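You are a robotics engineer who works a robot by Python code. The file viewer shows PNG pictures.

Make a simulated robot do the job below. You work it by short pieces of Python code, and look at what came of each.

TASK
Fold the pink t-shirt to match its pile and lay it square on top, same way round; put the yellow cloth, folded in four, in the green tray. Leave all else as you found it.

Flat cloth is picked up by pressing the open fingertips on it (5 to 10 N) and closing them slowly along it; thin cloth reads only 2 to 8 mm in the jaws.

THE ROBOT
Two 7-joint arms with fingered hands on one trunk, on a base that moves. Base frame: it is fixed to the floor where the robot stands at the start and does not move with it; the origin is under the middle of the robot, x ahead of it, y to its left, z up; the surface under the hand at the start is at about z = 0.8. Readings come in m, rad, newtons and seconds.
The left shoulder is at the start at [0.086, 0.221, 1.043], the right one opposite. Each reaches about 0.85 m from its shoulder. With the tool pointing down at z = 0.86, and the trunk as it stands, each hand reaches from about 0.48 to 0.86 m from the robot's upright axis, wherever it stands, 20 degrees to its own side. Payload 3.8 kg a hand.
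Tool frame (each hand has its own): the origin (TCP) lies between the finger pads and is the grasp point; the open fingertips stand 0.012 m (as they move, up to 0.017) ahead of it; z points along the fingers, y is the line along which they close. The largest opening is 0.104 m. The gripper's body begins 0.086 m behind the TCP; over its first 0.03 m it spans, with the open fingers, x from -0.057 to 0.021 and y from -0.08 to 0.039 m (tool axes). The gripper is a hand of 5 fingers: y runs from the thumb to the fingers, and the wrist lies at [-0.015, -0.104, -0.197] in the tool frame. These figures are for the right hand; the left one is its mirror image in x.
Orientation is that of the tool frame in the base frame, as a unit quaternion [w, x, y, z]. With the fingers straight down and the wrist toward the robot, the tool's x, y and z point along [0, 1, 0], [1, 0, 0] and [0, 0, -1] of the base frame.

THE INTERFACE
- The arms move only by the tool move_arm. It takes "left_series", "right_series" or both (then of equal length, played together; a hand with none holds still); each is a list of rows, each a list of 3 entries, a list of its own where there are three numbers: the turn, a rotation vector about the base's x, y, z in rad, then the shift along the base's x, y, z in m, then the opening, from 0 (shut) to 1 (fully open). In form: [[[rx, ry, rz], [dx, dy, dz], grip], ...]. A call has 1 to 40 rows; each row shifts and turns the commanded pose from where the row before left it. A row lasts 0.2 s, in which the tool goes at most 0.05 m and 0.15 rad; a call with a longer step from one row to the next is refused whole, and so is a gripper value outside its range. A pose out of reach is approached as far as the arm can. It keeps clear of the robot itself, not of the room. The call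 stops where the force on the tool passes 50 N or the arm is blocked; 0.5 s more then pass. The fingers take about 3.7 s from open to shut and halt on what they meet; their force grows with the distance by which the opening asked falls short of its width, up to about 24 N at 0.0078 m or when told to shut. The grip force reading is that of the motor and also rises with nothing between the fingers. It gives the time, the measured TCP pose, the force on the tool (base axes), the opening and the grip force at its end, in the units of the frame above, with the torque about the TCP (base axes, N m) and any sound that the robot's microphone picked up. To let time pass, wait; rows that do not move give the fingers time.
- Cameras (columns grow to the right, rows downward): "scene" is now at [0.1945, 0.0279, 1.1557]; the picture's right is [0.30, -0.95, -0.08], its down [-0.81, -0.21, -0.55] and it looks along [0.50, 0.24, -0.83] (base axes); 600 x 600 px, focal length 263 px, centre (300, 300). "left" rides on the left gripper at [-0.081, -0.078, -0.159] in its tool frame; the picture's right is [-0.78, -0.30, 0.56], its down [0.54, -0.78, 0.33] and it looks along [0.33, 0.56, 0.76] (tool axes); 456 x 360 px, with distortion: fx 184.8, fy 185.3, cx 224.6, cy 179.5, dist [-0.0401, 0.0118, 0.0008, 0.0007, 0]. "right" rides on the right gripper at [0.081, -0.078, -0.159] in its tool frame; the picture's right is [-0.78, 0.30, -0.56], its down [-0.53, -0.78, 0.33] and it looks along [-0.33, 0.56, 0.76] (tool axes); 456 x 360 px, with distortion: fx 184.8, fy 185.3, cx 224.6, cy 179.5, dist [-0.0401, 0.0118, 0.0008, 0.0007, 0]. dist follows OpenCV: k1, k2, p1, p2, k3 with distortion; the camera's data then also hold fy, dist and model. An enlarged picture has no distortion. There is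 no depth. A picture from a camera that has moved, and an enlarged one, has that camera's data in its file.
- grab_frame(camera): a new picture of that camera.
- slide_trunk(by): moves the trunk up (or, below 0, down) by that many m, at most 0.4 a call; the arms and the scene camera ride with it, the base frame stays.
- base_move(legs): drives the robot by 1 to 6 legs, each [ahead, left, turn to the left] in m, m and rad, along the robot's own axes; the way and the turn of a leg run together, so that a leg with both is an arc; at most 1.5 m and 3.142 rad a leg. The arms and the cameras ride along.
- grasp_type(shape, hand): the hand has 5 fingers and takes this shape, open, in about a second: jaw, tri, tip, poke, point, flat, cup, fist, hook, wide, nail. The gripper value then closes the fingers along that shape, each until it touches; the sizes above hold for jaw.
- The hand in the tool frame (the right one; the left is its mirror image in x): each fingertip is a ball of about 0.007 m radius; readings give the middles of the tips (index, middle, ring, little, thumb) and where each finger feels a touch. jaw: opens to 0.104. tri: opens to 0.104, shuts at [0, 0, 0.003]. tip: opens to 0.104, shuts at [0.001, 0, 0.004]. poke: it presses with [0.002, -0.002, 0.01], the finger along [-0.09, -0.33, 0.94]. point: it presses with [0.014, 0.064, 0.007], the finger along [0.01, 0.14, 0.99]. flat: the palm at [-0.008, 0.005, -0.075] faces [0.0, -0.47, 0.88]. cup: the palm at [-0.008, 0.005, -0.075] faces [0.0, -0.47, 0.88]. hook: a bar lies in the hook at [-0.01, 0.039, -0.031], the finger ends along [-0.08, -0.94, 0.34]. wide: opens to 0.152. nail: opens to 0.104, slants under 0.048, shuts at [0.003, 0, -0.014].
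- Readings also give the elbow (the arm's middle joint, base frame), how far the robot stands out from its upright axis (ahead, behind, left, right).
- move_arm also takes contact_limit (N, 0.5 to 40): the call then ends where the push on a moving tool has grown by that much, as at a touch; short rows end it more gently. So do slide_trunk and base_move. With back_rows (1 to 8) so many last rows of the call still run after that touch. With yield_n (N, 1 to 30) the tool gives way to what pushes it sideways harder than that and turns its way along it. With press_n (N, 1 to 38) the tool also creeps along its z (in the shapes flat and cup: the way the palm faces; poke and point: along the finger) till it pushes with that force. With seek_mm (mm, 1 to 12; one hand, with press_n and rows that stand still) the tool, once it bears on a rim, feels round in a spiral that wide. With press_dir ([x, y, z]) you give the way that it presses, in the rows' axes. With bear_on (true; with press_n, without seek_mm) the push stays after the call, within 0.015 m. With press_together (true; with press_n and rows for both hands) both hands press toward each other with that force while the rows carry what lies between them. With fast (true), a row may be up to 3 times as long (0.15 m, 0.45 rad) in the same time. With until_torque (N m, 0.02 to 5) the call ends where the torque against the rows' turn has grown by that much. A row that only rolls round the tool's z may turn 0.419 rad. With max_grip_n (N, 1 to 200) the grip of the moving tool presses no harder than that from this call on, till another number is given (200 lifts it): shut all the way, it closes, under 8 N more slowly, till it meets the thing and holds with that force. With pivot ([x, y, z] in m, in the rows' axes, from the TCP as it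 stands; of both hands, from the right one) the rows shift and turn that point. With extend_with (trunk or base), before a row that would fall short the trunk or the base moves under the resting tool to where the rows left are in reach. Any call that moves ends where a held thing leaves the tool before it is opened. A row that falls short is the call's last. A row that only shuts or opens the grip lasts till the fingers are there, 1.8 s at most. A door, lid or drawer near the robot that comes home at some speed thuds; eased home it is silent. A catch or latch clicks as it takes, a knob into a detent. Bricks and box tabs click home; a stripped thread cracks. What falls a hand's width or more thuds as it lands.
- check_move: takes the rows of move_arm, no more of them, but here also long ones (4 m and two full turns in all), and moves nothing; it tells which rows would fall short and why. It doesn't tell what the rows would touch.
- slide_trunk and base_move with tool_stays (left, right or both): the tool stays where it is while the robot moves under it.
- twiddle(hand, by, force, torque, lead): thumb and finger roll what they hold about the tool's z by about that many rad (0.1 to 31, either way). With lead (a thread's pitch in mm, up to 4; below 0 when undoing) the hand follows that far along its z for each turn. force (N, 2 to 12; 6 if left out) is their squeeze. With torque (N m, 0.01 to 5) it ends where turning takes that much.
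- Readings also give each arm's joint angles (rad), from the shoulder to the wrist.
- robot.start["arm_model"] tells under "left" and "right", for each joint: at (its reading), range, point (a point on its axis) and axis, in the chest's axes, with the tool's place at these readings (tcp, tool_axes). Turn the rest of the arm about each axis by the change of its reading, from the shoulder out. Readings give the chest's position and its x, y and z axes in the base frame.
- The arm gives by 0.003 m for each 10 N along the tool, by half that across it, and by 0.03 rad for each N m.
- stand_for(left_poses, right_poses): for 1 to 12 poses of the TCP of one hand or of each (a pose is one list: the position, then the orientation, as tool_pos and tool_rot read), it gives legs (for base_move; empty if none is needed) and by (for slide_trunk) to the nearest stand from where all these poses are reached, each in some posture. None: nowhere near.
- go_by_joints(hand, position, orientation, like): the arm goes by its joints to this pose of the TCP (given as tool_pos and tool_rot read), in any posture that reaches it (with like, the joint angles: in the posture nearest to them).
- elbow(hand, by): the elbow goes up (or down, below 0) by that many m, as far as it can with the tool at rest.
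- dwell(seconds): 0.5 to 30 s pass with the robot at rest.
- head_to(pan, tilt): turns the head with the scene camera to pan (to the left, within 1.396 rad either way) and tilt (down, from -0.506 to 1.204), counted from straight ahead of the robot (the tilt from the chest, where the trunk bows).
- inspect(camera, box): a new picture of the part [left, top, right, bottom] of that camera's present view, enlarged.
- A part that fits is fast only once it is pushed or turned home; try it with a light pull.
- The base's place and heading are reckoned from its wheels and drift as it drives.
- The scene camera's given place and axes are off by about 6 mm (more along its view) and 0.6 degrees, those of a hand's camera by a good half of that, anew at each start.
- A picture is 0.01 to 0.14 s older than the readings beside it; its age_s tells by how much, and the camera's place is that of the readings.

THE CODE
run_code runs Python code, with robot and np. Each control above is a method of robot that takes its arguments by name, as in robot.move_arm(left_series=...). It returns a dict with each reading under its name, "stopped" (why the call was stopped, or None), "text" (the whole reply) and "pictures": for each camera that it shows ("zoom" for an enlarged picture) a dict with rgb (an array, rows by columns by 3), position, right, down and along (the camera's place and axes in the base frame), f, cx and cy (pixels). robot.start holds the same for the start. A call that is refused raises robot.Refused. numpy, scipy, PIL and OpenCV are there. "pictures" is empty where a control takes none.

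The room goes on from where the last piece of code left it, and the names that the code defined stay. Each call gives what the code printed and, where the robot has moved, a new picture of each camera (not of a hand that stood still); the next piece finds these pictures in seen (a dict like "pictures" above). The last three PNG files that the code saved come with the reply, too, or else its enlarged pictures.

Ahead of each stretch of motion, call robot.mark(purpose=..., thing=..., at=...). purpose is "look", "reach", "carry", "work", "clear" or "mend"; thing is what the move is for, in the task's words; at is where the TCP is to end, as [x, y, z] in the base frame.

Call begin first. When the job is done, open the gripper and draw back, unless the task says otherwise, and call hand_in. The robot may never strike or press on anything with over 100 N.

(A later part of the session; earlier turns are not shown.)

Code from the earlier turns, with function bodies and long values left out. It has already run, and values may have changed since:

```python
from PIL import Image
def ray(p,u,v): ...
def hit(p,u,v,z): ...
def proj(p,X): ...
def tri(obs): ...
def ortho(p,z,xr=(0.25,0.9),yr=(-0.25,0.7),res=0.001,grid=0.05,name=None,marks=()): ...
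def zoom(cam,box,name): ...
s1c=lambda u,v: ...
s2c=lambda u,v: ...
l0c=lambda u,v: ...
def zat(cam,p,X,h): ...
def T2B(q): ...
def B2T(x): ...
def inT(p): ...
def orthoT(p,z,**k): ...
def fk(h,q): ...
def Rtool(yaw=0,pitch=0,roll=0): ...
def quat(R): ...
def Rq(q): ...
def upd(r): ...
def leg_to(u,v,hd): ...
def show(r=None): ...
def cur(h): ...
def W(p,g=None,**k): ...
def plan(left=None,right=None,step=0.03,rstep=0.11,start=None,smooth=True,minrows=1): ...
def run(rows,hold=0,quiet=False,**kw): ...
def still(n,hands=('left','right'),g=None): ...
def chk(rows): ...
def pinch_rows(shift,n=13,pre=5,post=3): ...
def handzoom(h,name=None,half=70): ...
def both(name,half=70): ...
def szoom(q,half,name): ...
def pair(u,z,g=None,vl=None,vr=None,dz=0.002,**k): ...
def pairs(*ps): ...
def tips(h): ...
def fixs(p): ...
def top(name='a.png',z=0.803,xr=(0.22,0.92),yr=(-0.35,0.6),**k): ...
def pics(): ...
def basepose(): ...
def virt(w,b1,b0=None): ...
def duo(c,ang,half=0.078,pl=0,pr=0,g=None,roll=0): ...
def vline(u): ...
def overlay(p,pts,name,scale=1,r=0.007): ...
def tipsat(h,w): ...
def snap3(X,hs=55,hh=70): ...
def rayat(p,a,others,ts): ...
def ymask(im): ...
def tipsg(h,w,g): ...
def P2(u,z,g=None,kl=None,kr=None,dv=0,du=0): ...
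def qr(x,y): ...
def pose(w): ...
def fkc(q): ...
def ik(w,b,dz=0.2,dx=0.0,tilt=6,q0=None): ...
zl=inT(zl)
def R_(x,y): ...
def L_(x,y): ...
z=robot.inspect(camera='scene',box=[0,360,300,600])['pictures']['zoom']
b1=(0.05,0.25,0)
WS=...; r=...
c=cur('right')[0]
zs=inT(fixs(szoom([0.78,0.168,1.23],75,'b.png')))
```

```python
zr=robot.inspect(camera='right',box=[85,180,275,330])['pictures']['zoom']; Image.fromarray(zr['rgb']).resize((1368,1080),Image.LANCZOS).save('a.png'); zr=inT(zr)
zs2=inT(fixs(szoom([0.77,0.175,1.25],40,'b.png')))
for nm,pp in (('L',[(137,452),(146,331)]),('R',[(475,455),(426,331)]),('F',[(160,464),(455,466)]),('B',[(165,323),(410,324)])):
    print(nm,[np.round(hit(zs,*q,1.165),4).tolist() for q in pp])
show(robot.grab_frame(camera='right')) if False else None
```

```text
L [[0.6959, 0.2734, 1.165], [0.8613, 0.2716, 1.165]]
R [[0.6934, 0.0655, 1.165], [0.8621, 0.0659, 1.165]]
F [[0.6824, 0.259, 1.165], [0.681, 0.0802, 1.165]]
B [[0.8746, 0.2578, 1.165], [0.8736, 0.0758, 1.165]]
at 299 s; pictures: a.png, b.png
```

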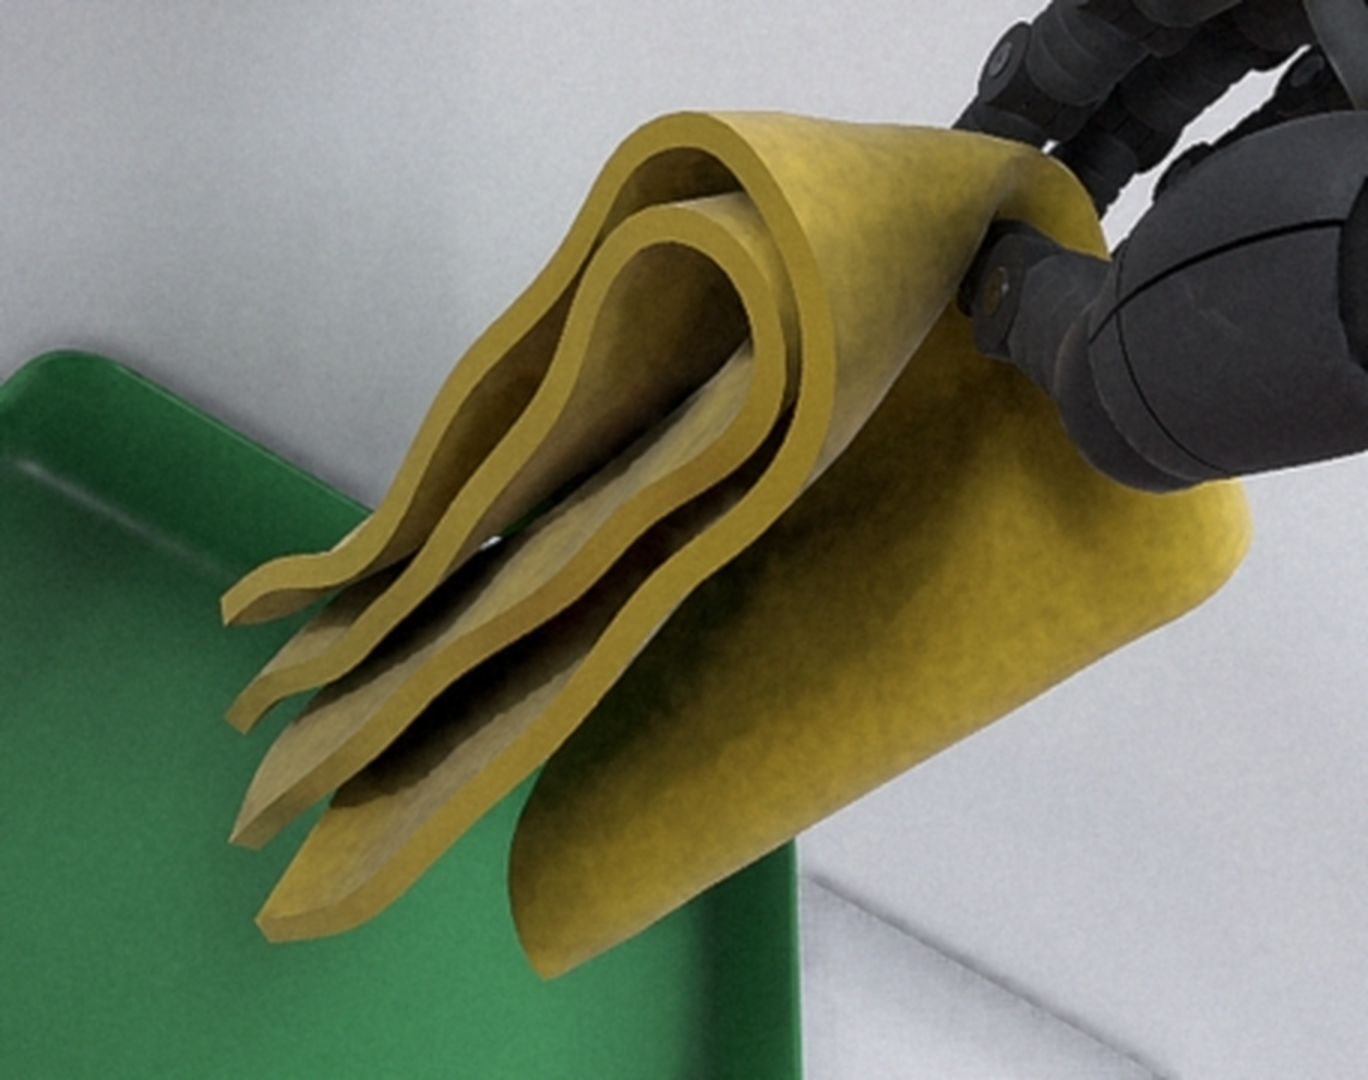

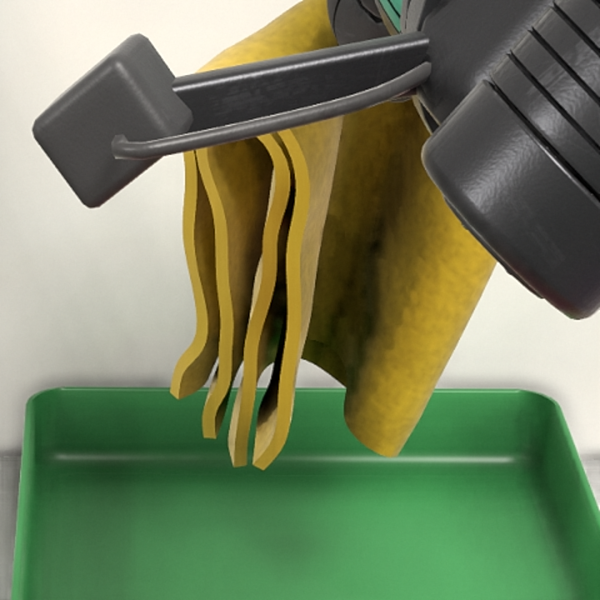

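```python
def R_(x,y): return (zr,x/3,y/3)
for nm,o in (('outer finger side',[(zs2,177,398),R_(226,617)]),('inner finger',[(zs2,209,437),R_(236,726)]),('inner thumb',[(zs2,240,466),R_(242,843)]),('outer thumb side',[(zs2,259,467),R_(262,932)]),('crease corner thumb',[(zs2,388,456),R_(548,978)]),('mid bottom',[(zs2,300,358),R_(560,745)])):
    X,e=tri(o); print(nm,np.round(X,3),np.round(X-c,3),e)
for nm,q in (('left top',(690,112)),('right top',(1250,520))):
    print(nm,[np.round(hit(zr,q[0]/3,q[1]/3,c[2]+dz)-c,3).tolist() for dz in (0,-0.01,-0.02,-0.03)])
print(zr['position'])
```

```text
outer finger side [0.783 0.215 1.206] [ 0.024  0.047 -0.129] [[5.9, -2.1], [-5.0, -0.9]]
inner finger [0.779 0.203 1.193] [ 0.02   0.035 -0.142] [[6.6, -2.8], [-5.9, -0.4]]
inner thumb [0.765 0.193 1.189] [ 0.006  0.025 -0.146] [[5.6, -2.7], [-5.4, -0.0]]
outer thumb side [0.743 0.188 1.2  ] [-0.016  0.021 -0.135] [[5.4, -2.9], [-5.6, 0.4]]
crease corner thumb [0.756 0.143 1.199] [-0.003 -0.024 -0.136] [[5.7, -5.5], [-6.0, 2.2]]
mid bottom [0.739 0.177 1.244] [-0.02   0.009 -0.091] [[11.0, -12.3], [-13.1, 5.0]]
left top [[-0.05, 0.053, 0.0], [-0.011, 0.047, -0.01], [0.028, 0.041, -0.02], [0.066, 0.034, -0.03]]
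right top [[-0.045, -0.032, 0.0], [-0.005, -0.065, -0.01], [0.035, -0.097, -0.02], [0.075, -0.129, -0.03]]
[0.5818 0.2426 1.3679]
at 299 s; pictures: none, as the robot has not moved
```

```python
def Wp(u,z,p,v=0.169,g=None): return W([u,v,z],g,yaw=6,pitch=p,roll=-8)
A=[Wp(0.66,1.335,34),Wp(0.612,1.315,24),Wp(0.605,1.28,20)]
B=[Wp(0.66,1.245,20),Wp(0.73,1.21,20),Wp(0.79,1.187,20),Wp(0.825,1.172,20)]
t=robot.check_move(**plan(right=A+B))['text']; print(t)
robot.mark(purpose='carry',thing='yellow cloth',at=list(map(float,T2B([0.825,0.169,1.172]))))
rows=plan(right=A,step=0.018,rstep=0.07); r=run(rows,hold=2)
c=cur('right')[0]
zs=inT(fixs(szoom([0.66,0.168,1.2],85,'b.png')))
zr=inT(handzoom('right','a.png',half=125))
```

```text
every row is in reach
right fingertips at the last pose, as now bent (base frame): [[0.8, 0.308, 1.172], [0.806, 0.292, 1.174], [0.8, 0.275, 1.178], [0.799, 0.262, 1.192], [0.785, 0.296, 1.171]]
rows 13
stopped: None t 301.3
left T [0.4882 0.5637 1.1241] F [0.2, -0.1, 0.3] open 0.0445 gf 0.1 q [0.969, 1.604, -1.279, 2.299, 0.511, -0.771, 1.196] elbow [0.08 0.76 1.37]
right T [0.6054 0.1691 1.28  ] F [-0.1, -0.5, -0.3] open 0.007 gf 24.1 q [0.963, 0.384, -0.721, 1.913, 0.241, -1.635, 0.641] elbow [ 0.3  -0.06  1.24]
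["right joints allow a turn about the tool's z of: [0.698, -3.491]"]
at 302 s; pictures: scene, right, b.png, a.png
```

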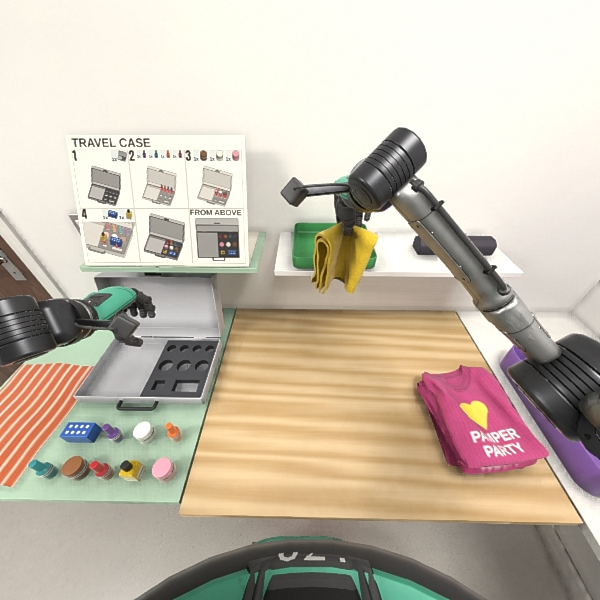

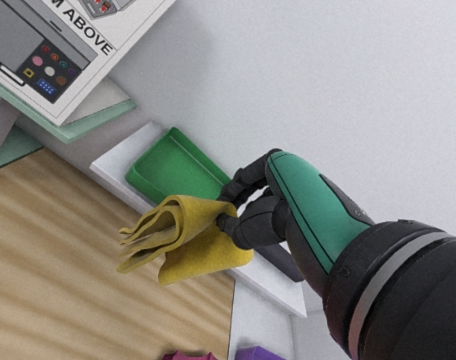

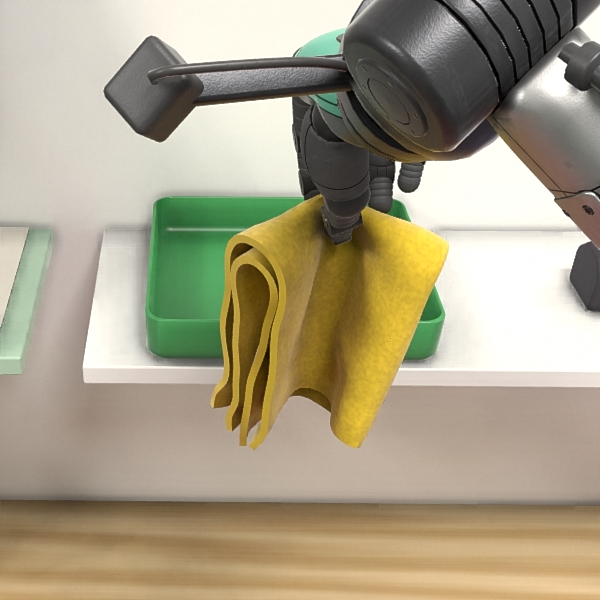

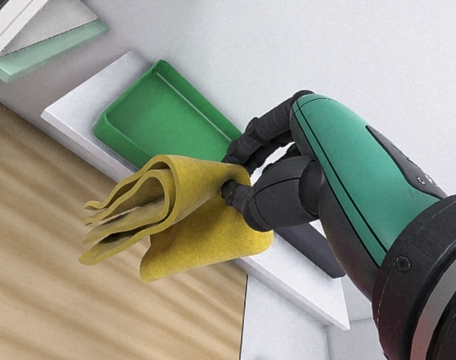

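```python
rows=plan(right=[Wp(0.66,1.248,20),Wp(0.72,1.213,20),Wp(0.765,1.193,20)],step=0.012)
r=run(rows,hold=2)
c=cur('right')[0]
zs=inT(fixs(szoom([0.74,0.168,1.17],70,'b.png')))
zr=inT(handzoom('right','a.png',half=140))
```

```text
rows 18
stopped: None t 306.1
left T [0.4882 0.5639 1.124 ] F [0.2, -0.1, 0.5] open 0.0445 gf 0.1 q [0.969, 1.602, -1.279, 2.297, 0.51, -0.771, 1.196] elbow [0.08 0.76 1.37]
right T [0.7648 0.1694 1.1926] F [0.4, -0.2, 0.0] open 0.007 gf 23.9 q [1.091, 0.178, -0.792, 1.121, 0.183, -1.084, 0.559] elbow [ 0.33 -0.    1.26]
["right joints allow a turn about the tool's z of: [1.047, -1.047]"]
at 306 s; pictures: scene, right, b.png, a.png
```

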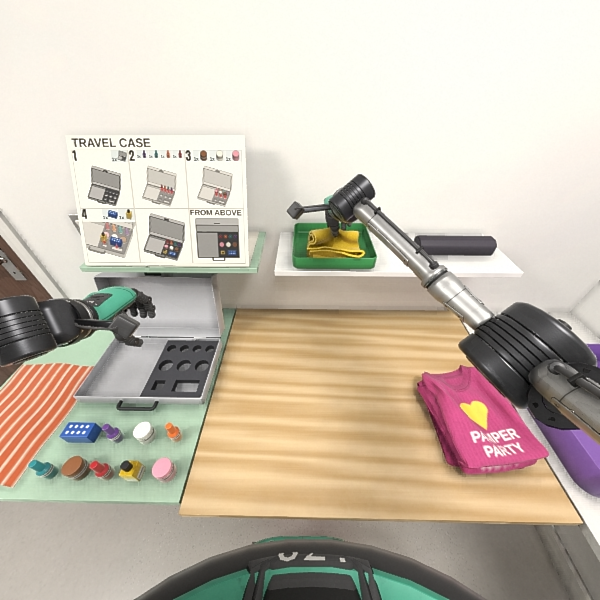

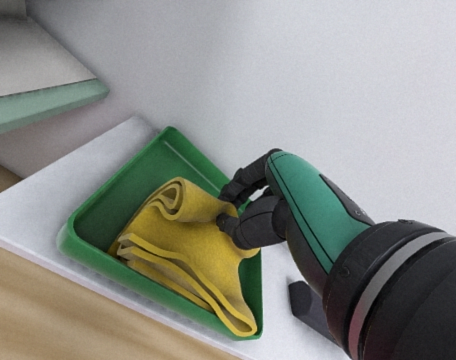

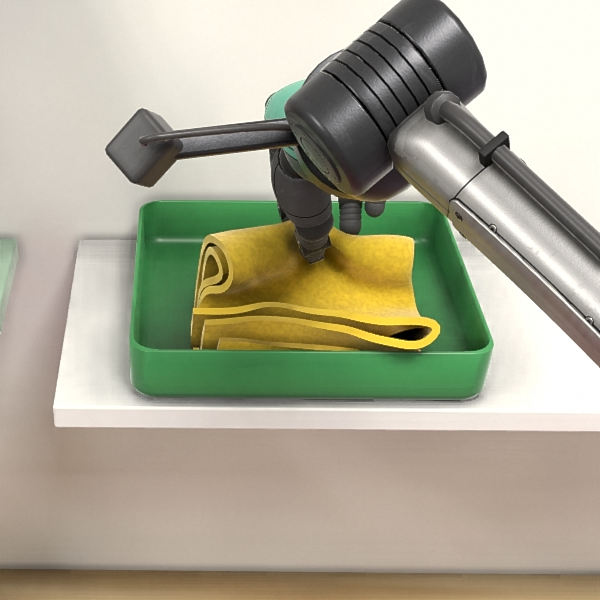

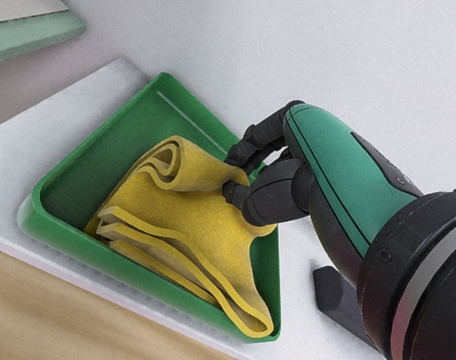

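```python
rows=plan(right=[Wp(0.795,1.186,17),Wp(0.818,1.174,14)],step=0.008); t=robot.check_move(**rows)['text']; print(t)
if 'short' not in t: r=run(rows,hold=2)
c=cur('right')[0]
zs=inT(fixs(szoom([0.76,0.168,1.16],60,'b.png')))
zr=robot.inspect(camera='right',box=[60,130,320,335])['pictures']['zoom']; Image.fromarray(zr['rgb']).resize((912,720),Image.LANCZOS).save('a.png'); zr=inT(zr)
```

```text
every row is in reach
right fingertips at the last pose, as now bent (base frame): [[0.79, 0.306, 1.172], [0.797, 0.291, 1.174], [0.793, 0.273, 1.18], [0.794, 0.261, 1.193], [0.776, 0.294, 1.173]]
rows 10
stopped: None t 308.8
left T [0.4881 0.564  1.124 ] F [0.0, 0.2, 0.3] open 0.0445 gf 0.0 q [0.969, 1.602, -1.279, 2.297, 0.51, -0.771, 1.196] elbow [0.08 0.76 1.37]
right T [0.8166 0.1689 1.1756] F [0.0, -0.2, -0.1] open 0.007 gf 24.0 q [1.412, -0.127, -0.735, 0.255, 0.33, -0.764, 0.318] elbow [0.35 0.09 1.35]
["right joints allow a turn about the tool's z of: [0.0, 0.0]"]
at 309 s; pictures: scene, right, b.png, a.png
```

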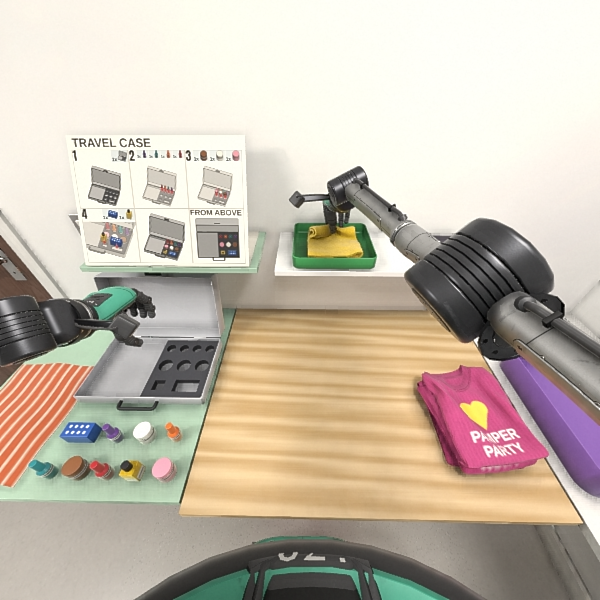

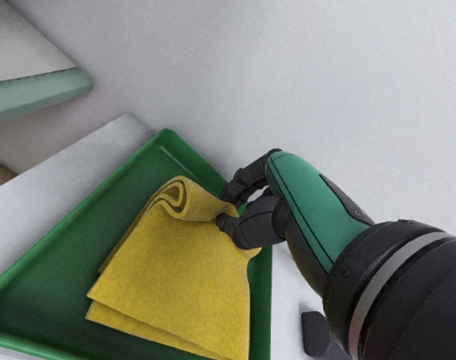

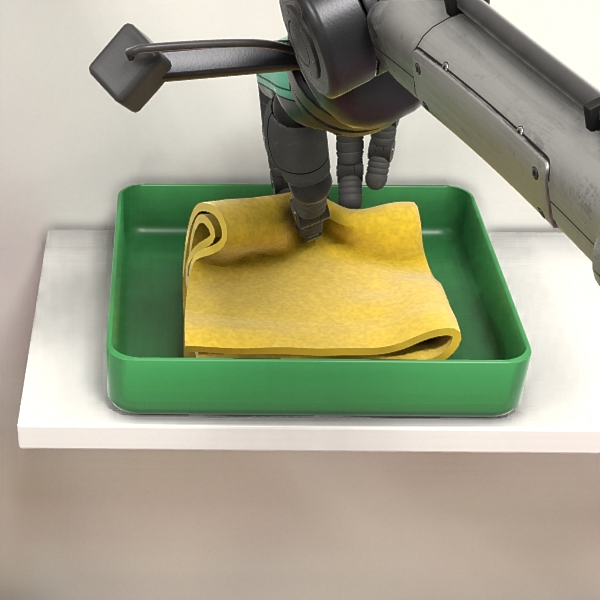

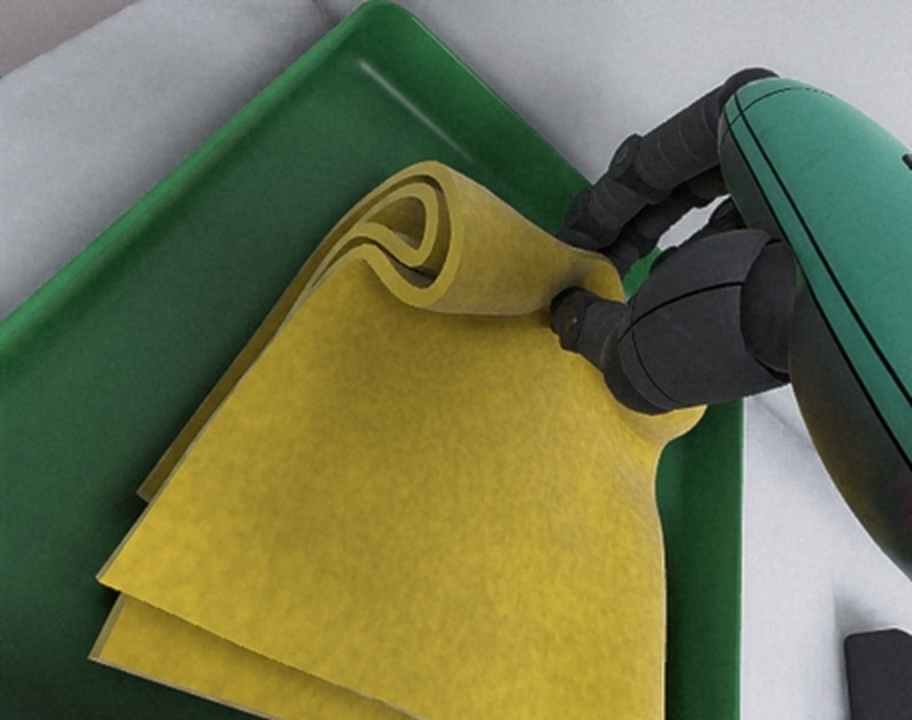

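```python
print([np.round(hit(zr,x/2,y/2,z),3).tolist() for x,y,z in ((98,580,1.148),(90,656,1.143),(137,493,1.136))])
robot.mark(purpose='clear',thing='yellow cloth',at=list(map(float,T2B([0.818,0.169,1.215]))))
rows=plan(right=[Wp(0.826,1.176,21,g=0.40),Wp(0.824,1.19,23,g=0.44),Wp(0.818,1.215,25,g=0.45)],step=0.008); t=robot.check_move(**rows)['text']; print(t)
if 'short' not in t: r=run(rows,hold=2)
c=cur('right')[0]
zs=inT(fixs(szoom([0.76,0.168,1.16],60,'b.png')))
zr=robot.inspect(camera='right',box=[60,155,320,360])['pictures']['zoom']; Image.fromarray(zr['rgb']).resize((912,720),Image.LANCZOS).save('a.png'); zr=inT(zr)
```

```text
[[0.715, 0.23, 1.148], [0.707, 0.223, 1.143], [0.732, 0.231, 1.136]]
every row is in reach
right fingertips at the last pose, as now bent (base frame): [[0.79, 0.306, 1.215], [0.796, 0.291, 1.218], [0.791, 0.273, 1.221], [0.79, 0.26, 1.234], [0.775, 0.294, 1.212]]
rows 15
stopped: None t 311.9
left T [0.4881 0.5637 1.1241] F [0.0, 0.0, 0.4] open 0.0445 gf 0.1 q [0.967, 1.602, -1.279, 2.297, 0.508, -0.771, 1.197] elbow [0.08 0.76 1.37]
right T [0.8175 0.168  1.2143] F [0.0, 0.0, -0.4] open 0.0452 gf 0.0 q [1.285, 0.108, -0.949, 0.78, 0.274, -0.852, 0.609] elbow [0.35 0.02 1.31]
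["right joints allow a turn about the tool's z of: [0.524, -0.698]"]
at 312 s; pictures: scene, right, b.png, a.png
```

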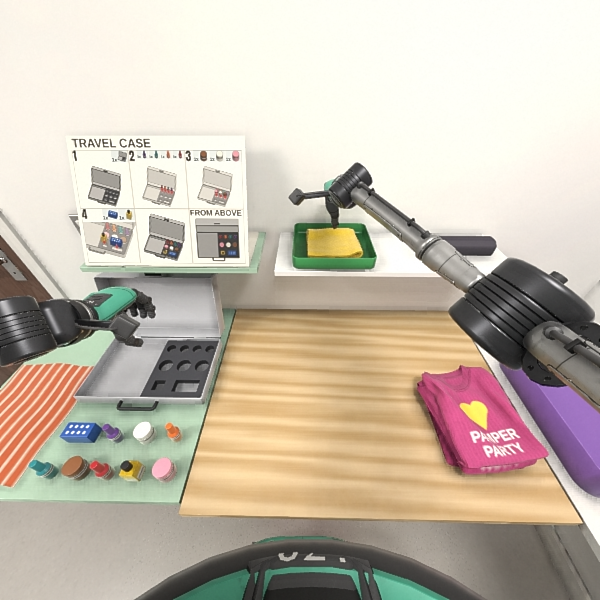

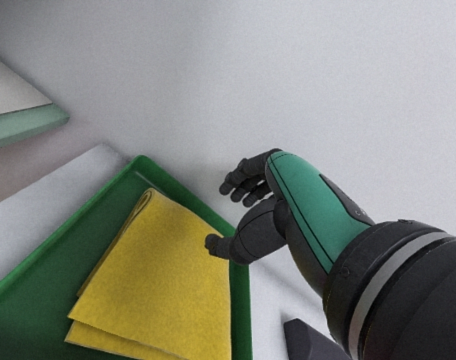

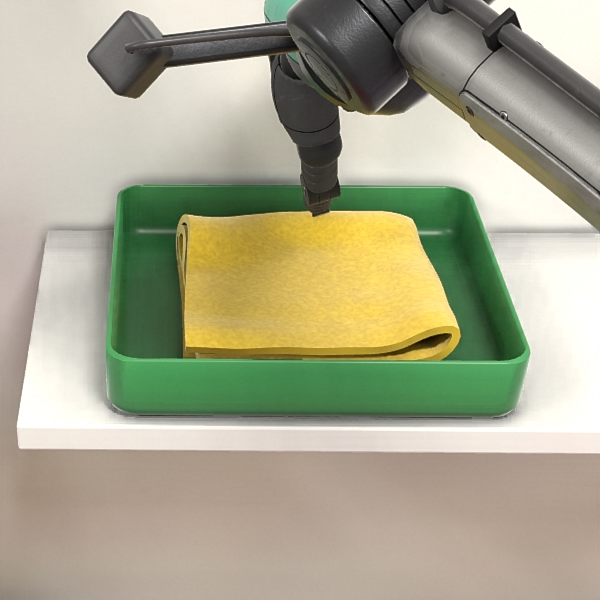

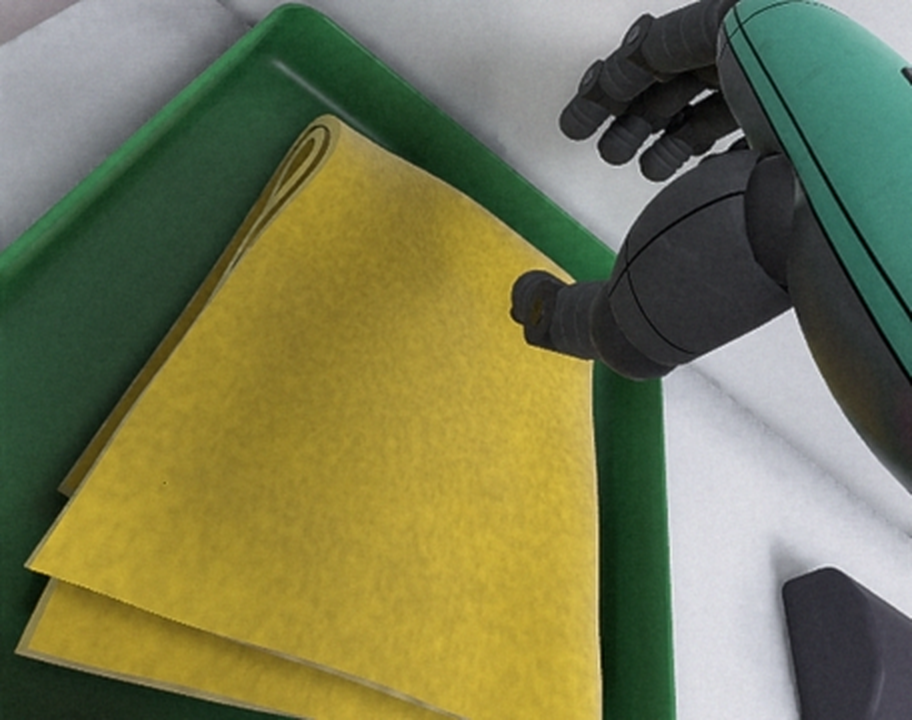

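```python
robot.mark(purpose='clear',thing='yellow cloth',at=list(map(float,T2B([0.56,0.09,1.26]))))
rows=plan(right=[W([0.76,0.16,1.25],0.55,yaw=6,pitch=26,roll=-6),W([0.56,0.09,1.26],0.8,yaw=6,pitch=26,roll=0)],step=0.028); t=robot.check_move(**rows)['text']; print(t)
if 'short' not in t: r=run(rows,hold=2)
zs=inT(fixs(szoom([0.76,0.168,1.15],50,'a.png')))
zp=inT(fixs(szoom([0.455,-0.19,0.85],85,'b.png')))
p=robot.grab_frame(camera='right')['pictures']['right']; u_,v_=proj(p,T2B([0.776,0.168,1.15])); print(u_,v_)
zr=robot.inspect(camera='right',box=[max(0,int(u_-76)),max(0,int(v_-60)),max(0,int(u_-76))+152,max(0,int(v_-60))+120])['pictures']['zoom']; Image.fromarray(zr['rgb']).resize((912,720),Image.LANCZOS).save('c.png'); zr=inT(zr)
```

```text
every row is in reach
right fingertips at the last pose, as now bent (base frame): [[0.564, 0.193, 1.27], [0.569, 0.177, 1.27], [0.572, 0.16, 1.274], [0.572, 0.145, 1.285], [0.513, 0.173, 1.244]]
rows 13
stopped: None t 314.8
left T [0.4885 0.5642 1.1238] F [0.2, -0.3, 0.2] open 0.0445 gf 0.0 q [0.967, 1.602, -1.279, 2.297, 0.508, -0.771, 1.197] elbow [0.08 0.76 1.37]
right T [0.5608 0.0915 1.2602] F [0.2, 0.0, 0.0] open 0.0839 gf 0.1 q [0.796, 0.922, -0.679, 2.243, 0.483, -1.295, 0.88] elbow [ 0.21 -0.19  1.26]
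["right joints allow a turn about the tool's z of: [0.873, -3.84]"]
175.79781875630624 158.8773411242428
at 315 s; pictures: scene, right, a.png, b.png, c.png
```

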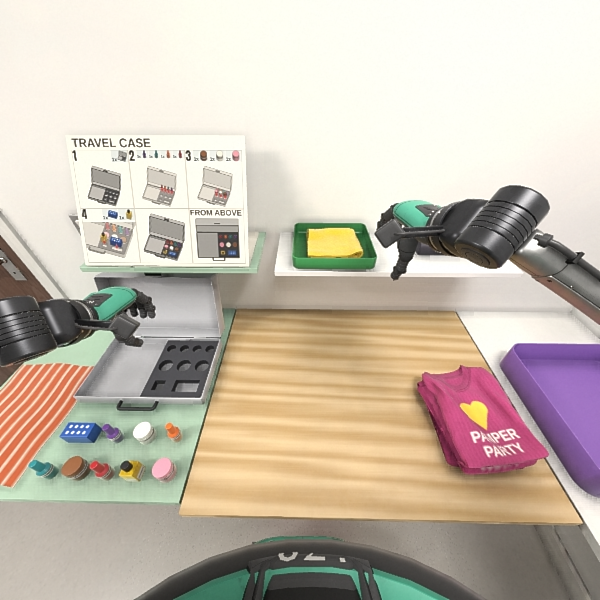

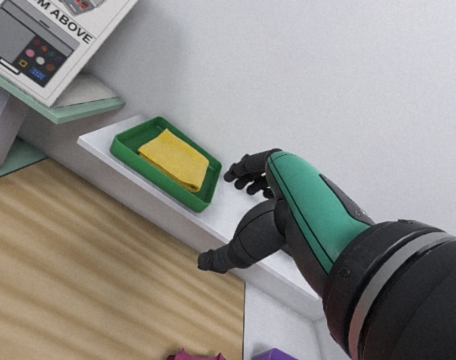

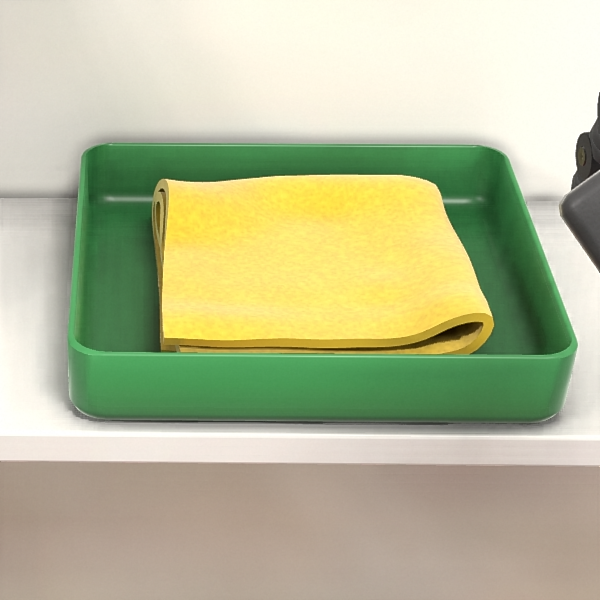

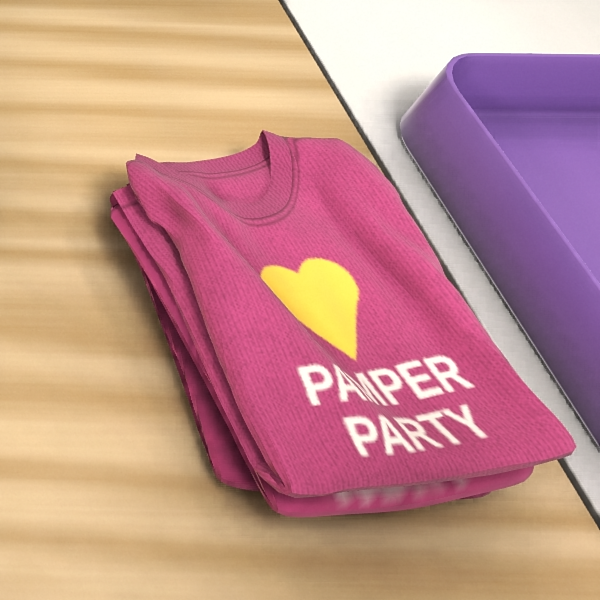

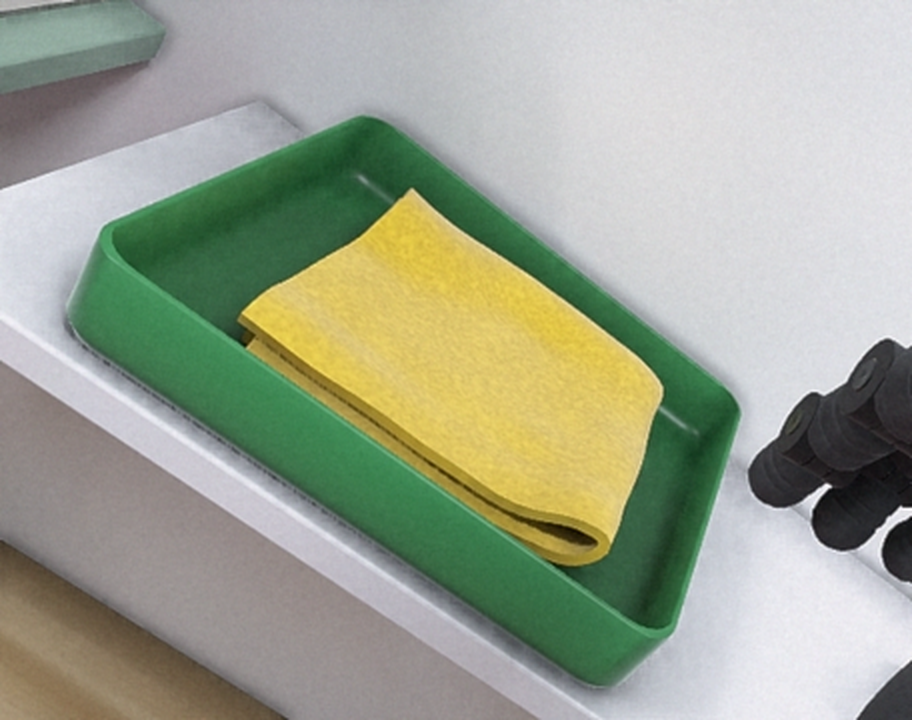

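```python
print('cloth corners',[np.round(hit(zs,x,y,1.153)[:2],3).tolist() for x,y in ((161,340),(162,182),(437,180),(494,320))])
print('tray',[np.round(hit(zs,x,y,1.165)[:2],3).tolist() for x,y in ((69,340),(82,152),(505,152),(577,342))])
p0=fixs(robot.start['pictures']['scene']); p1=fixs(robot.grab_frame(camera='scene')['pictures']['scene'])
orthoT(p0,0.83,xr=(0.22,0.9),yr=(-0.75,0.95),res=0.0016,name='a0.png'); orthoT(p1,0.83,xr=(0.22,0.9),yr=(-0.75,0.95),res=0.0016,name='a1.png')
Image.fromarray(np.vstack([np.array(Image.open('a0.png').convert('RGB')),np.array(Image.open('a1.png').convert('RGB'))])).save('a.png')
Image.fromarray(robot.start['pictures']['scene']['rgb']).resize((900,900),Image.LANCZOS).save('b.png')
ortho(zp,0.858,xr=(0.26,0.66),yr=(-0.40,0.0),res=0.0006,name='c.png')
```

```text
cloth corners [[0.713, 0.235], [0.858, 0.232], [0.861, 0.096], [0.73, 0.09]]
tray [[0.694, 0.273], [0.866, 0.271], [0.867, 0.063], [0.694, 0.065]]
at 315 s; pictures: a.png, b.png, c.png
```

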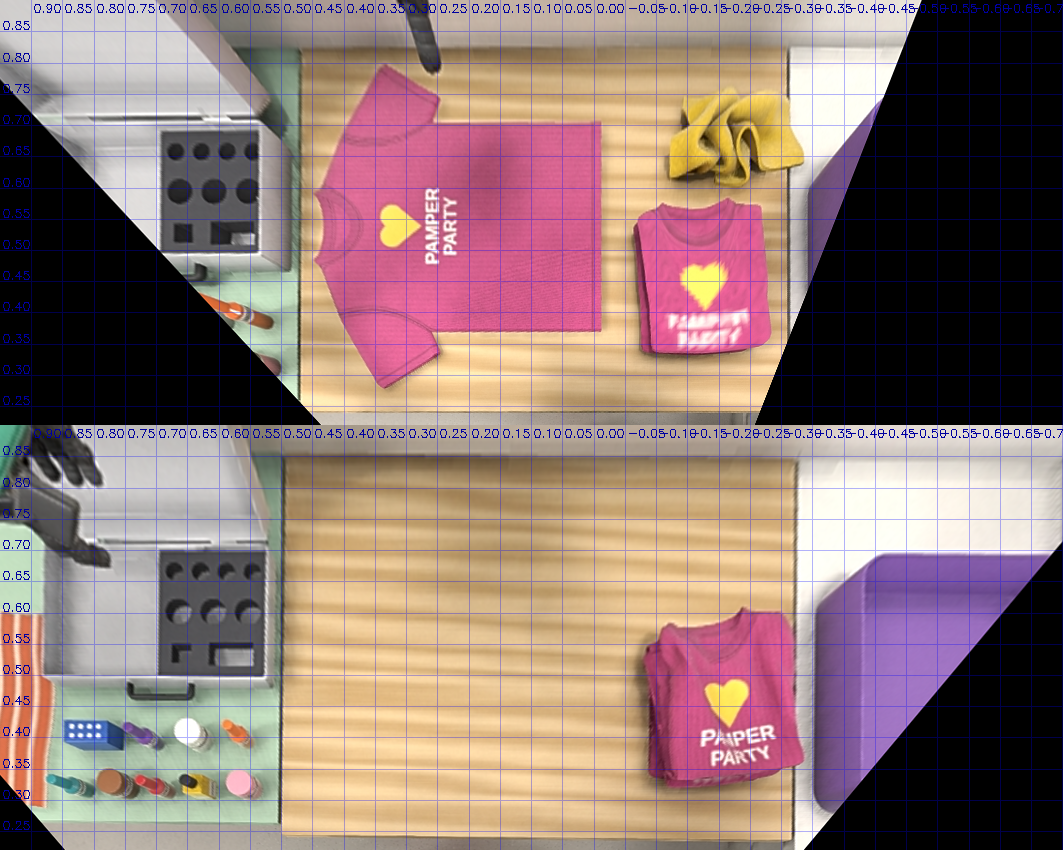

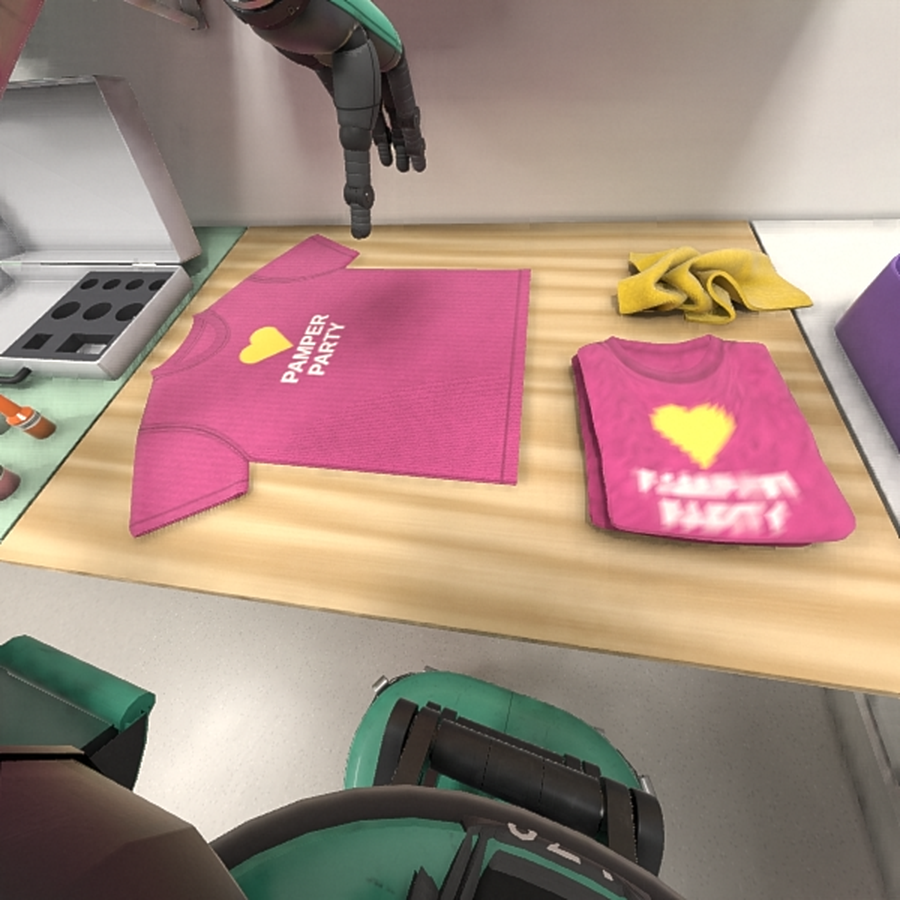

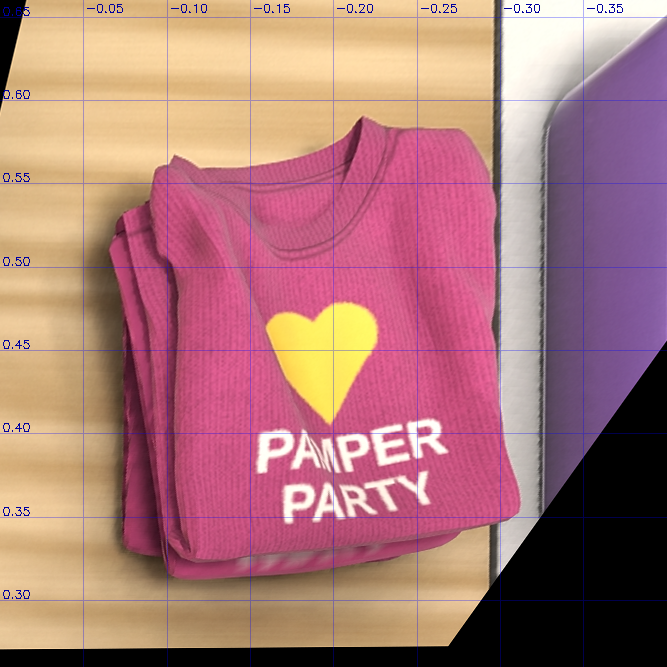

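Request:
hand_in()

```text
Handed in.
```

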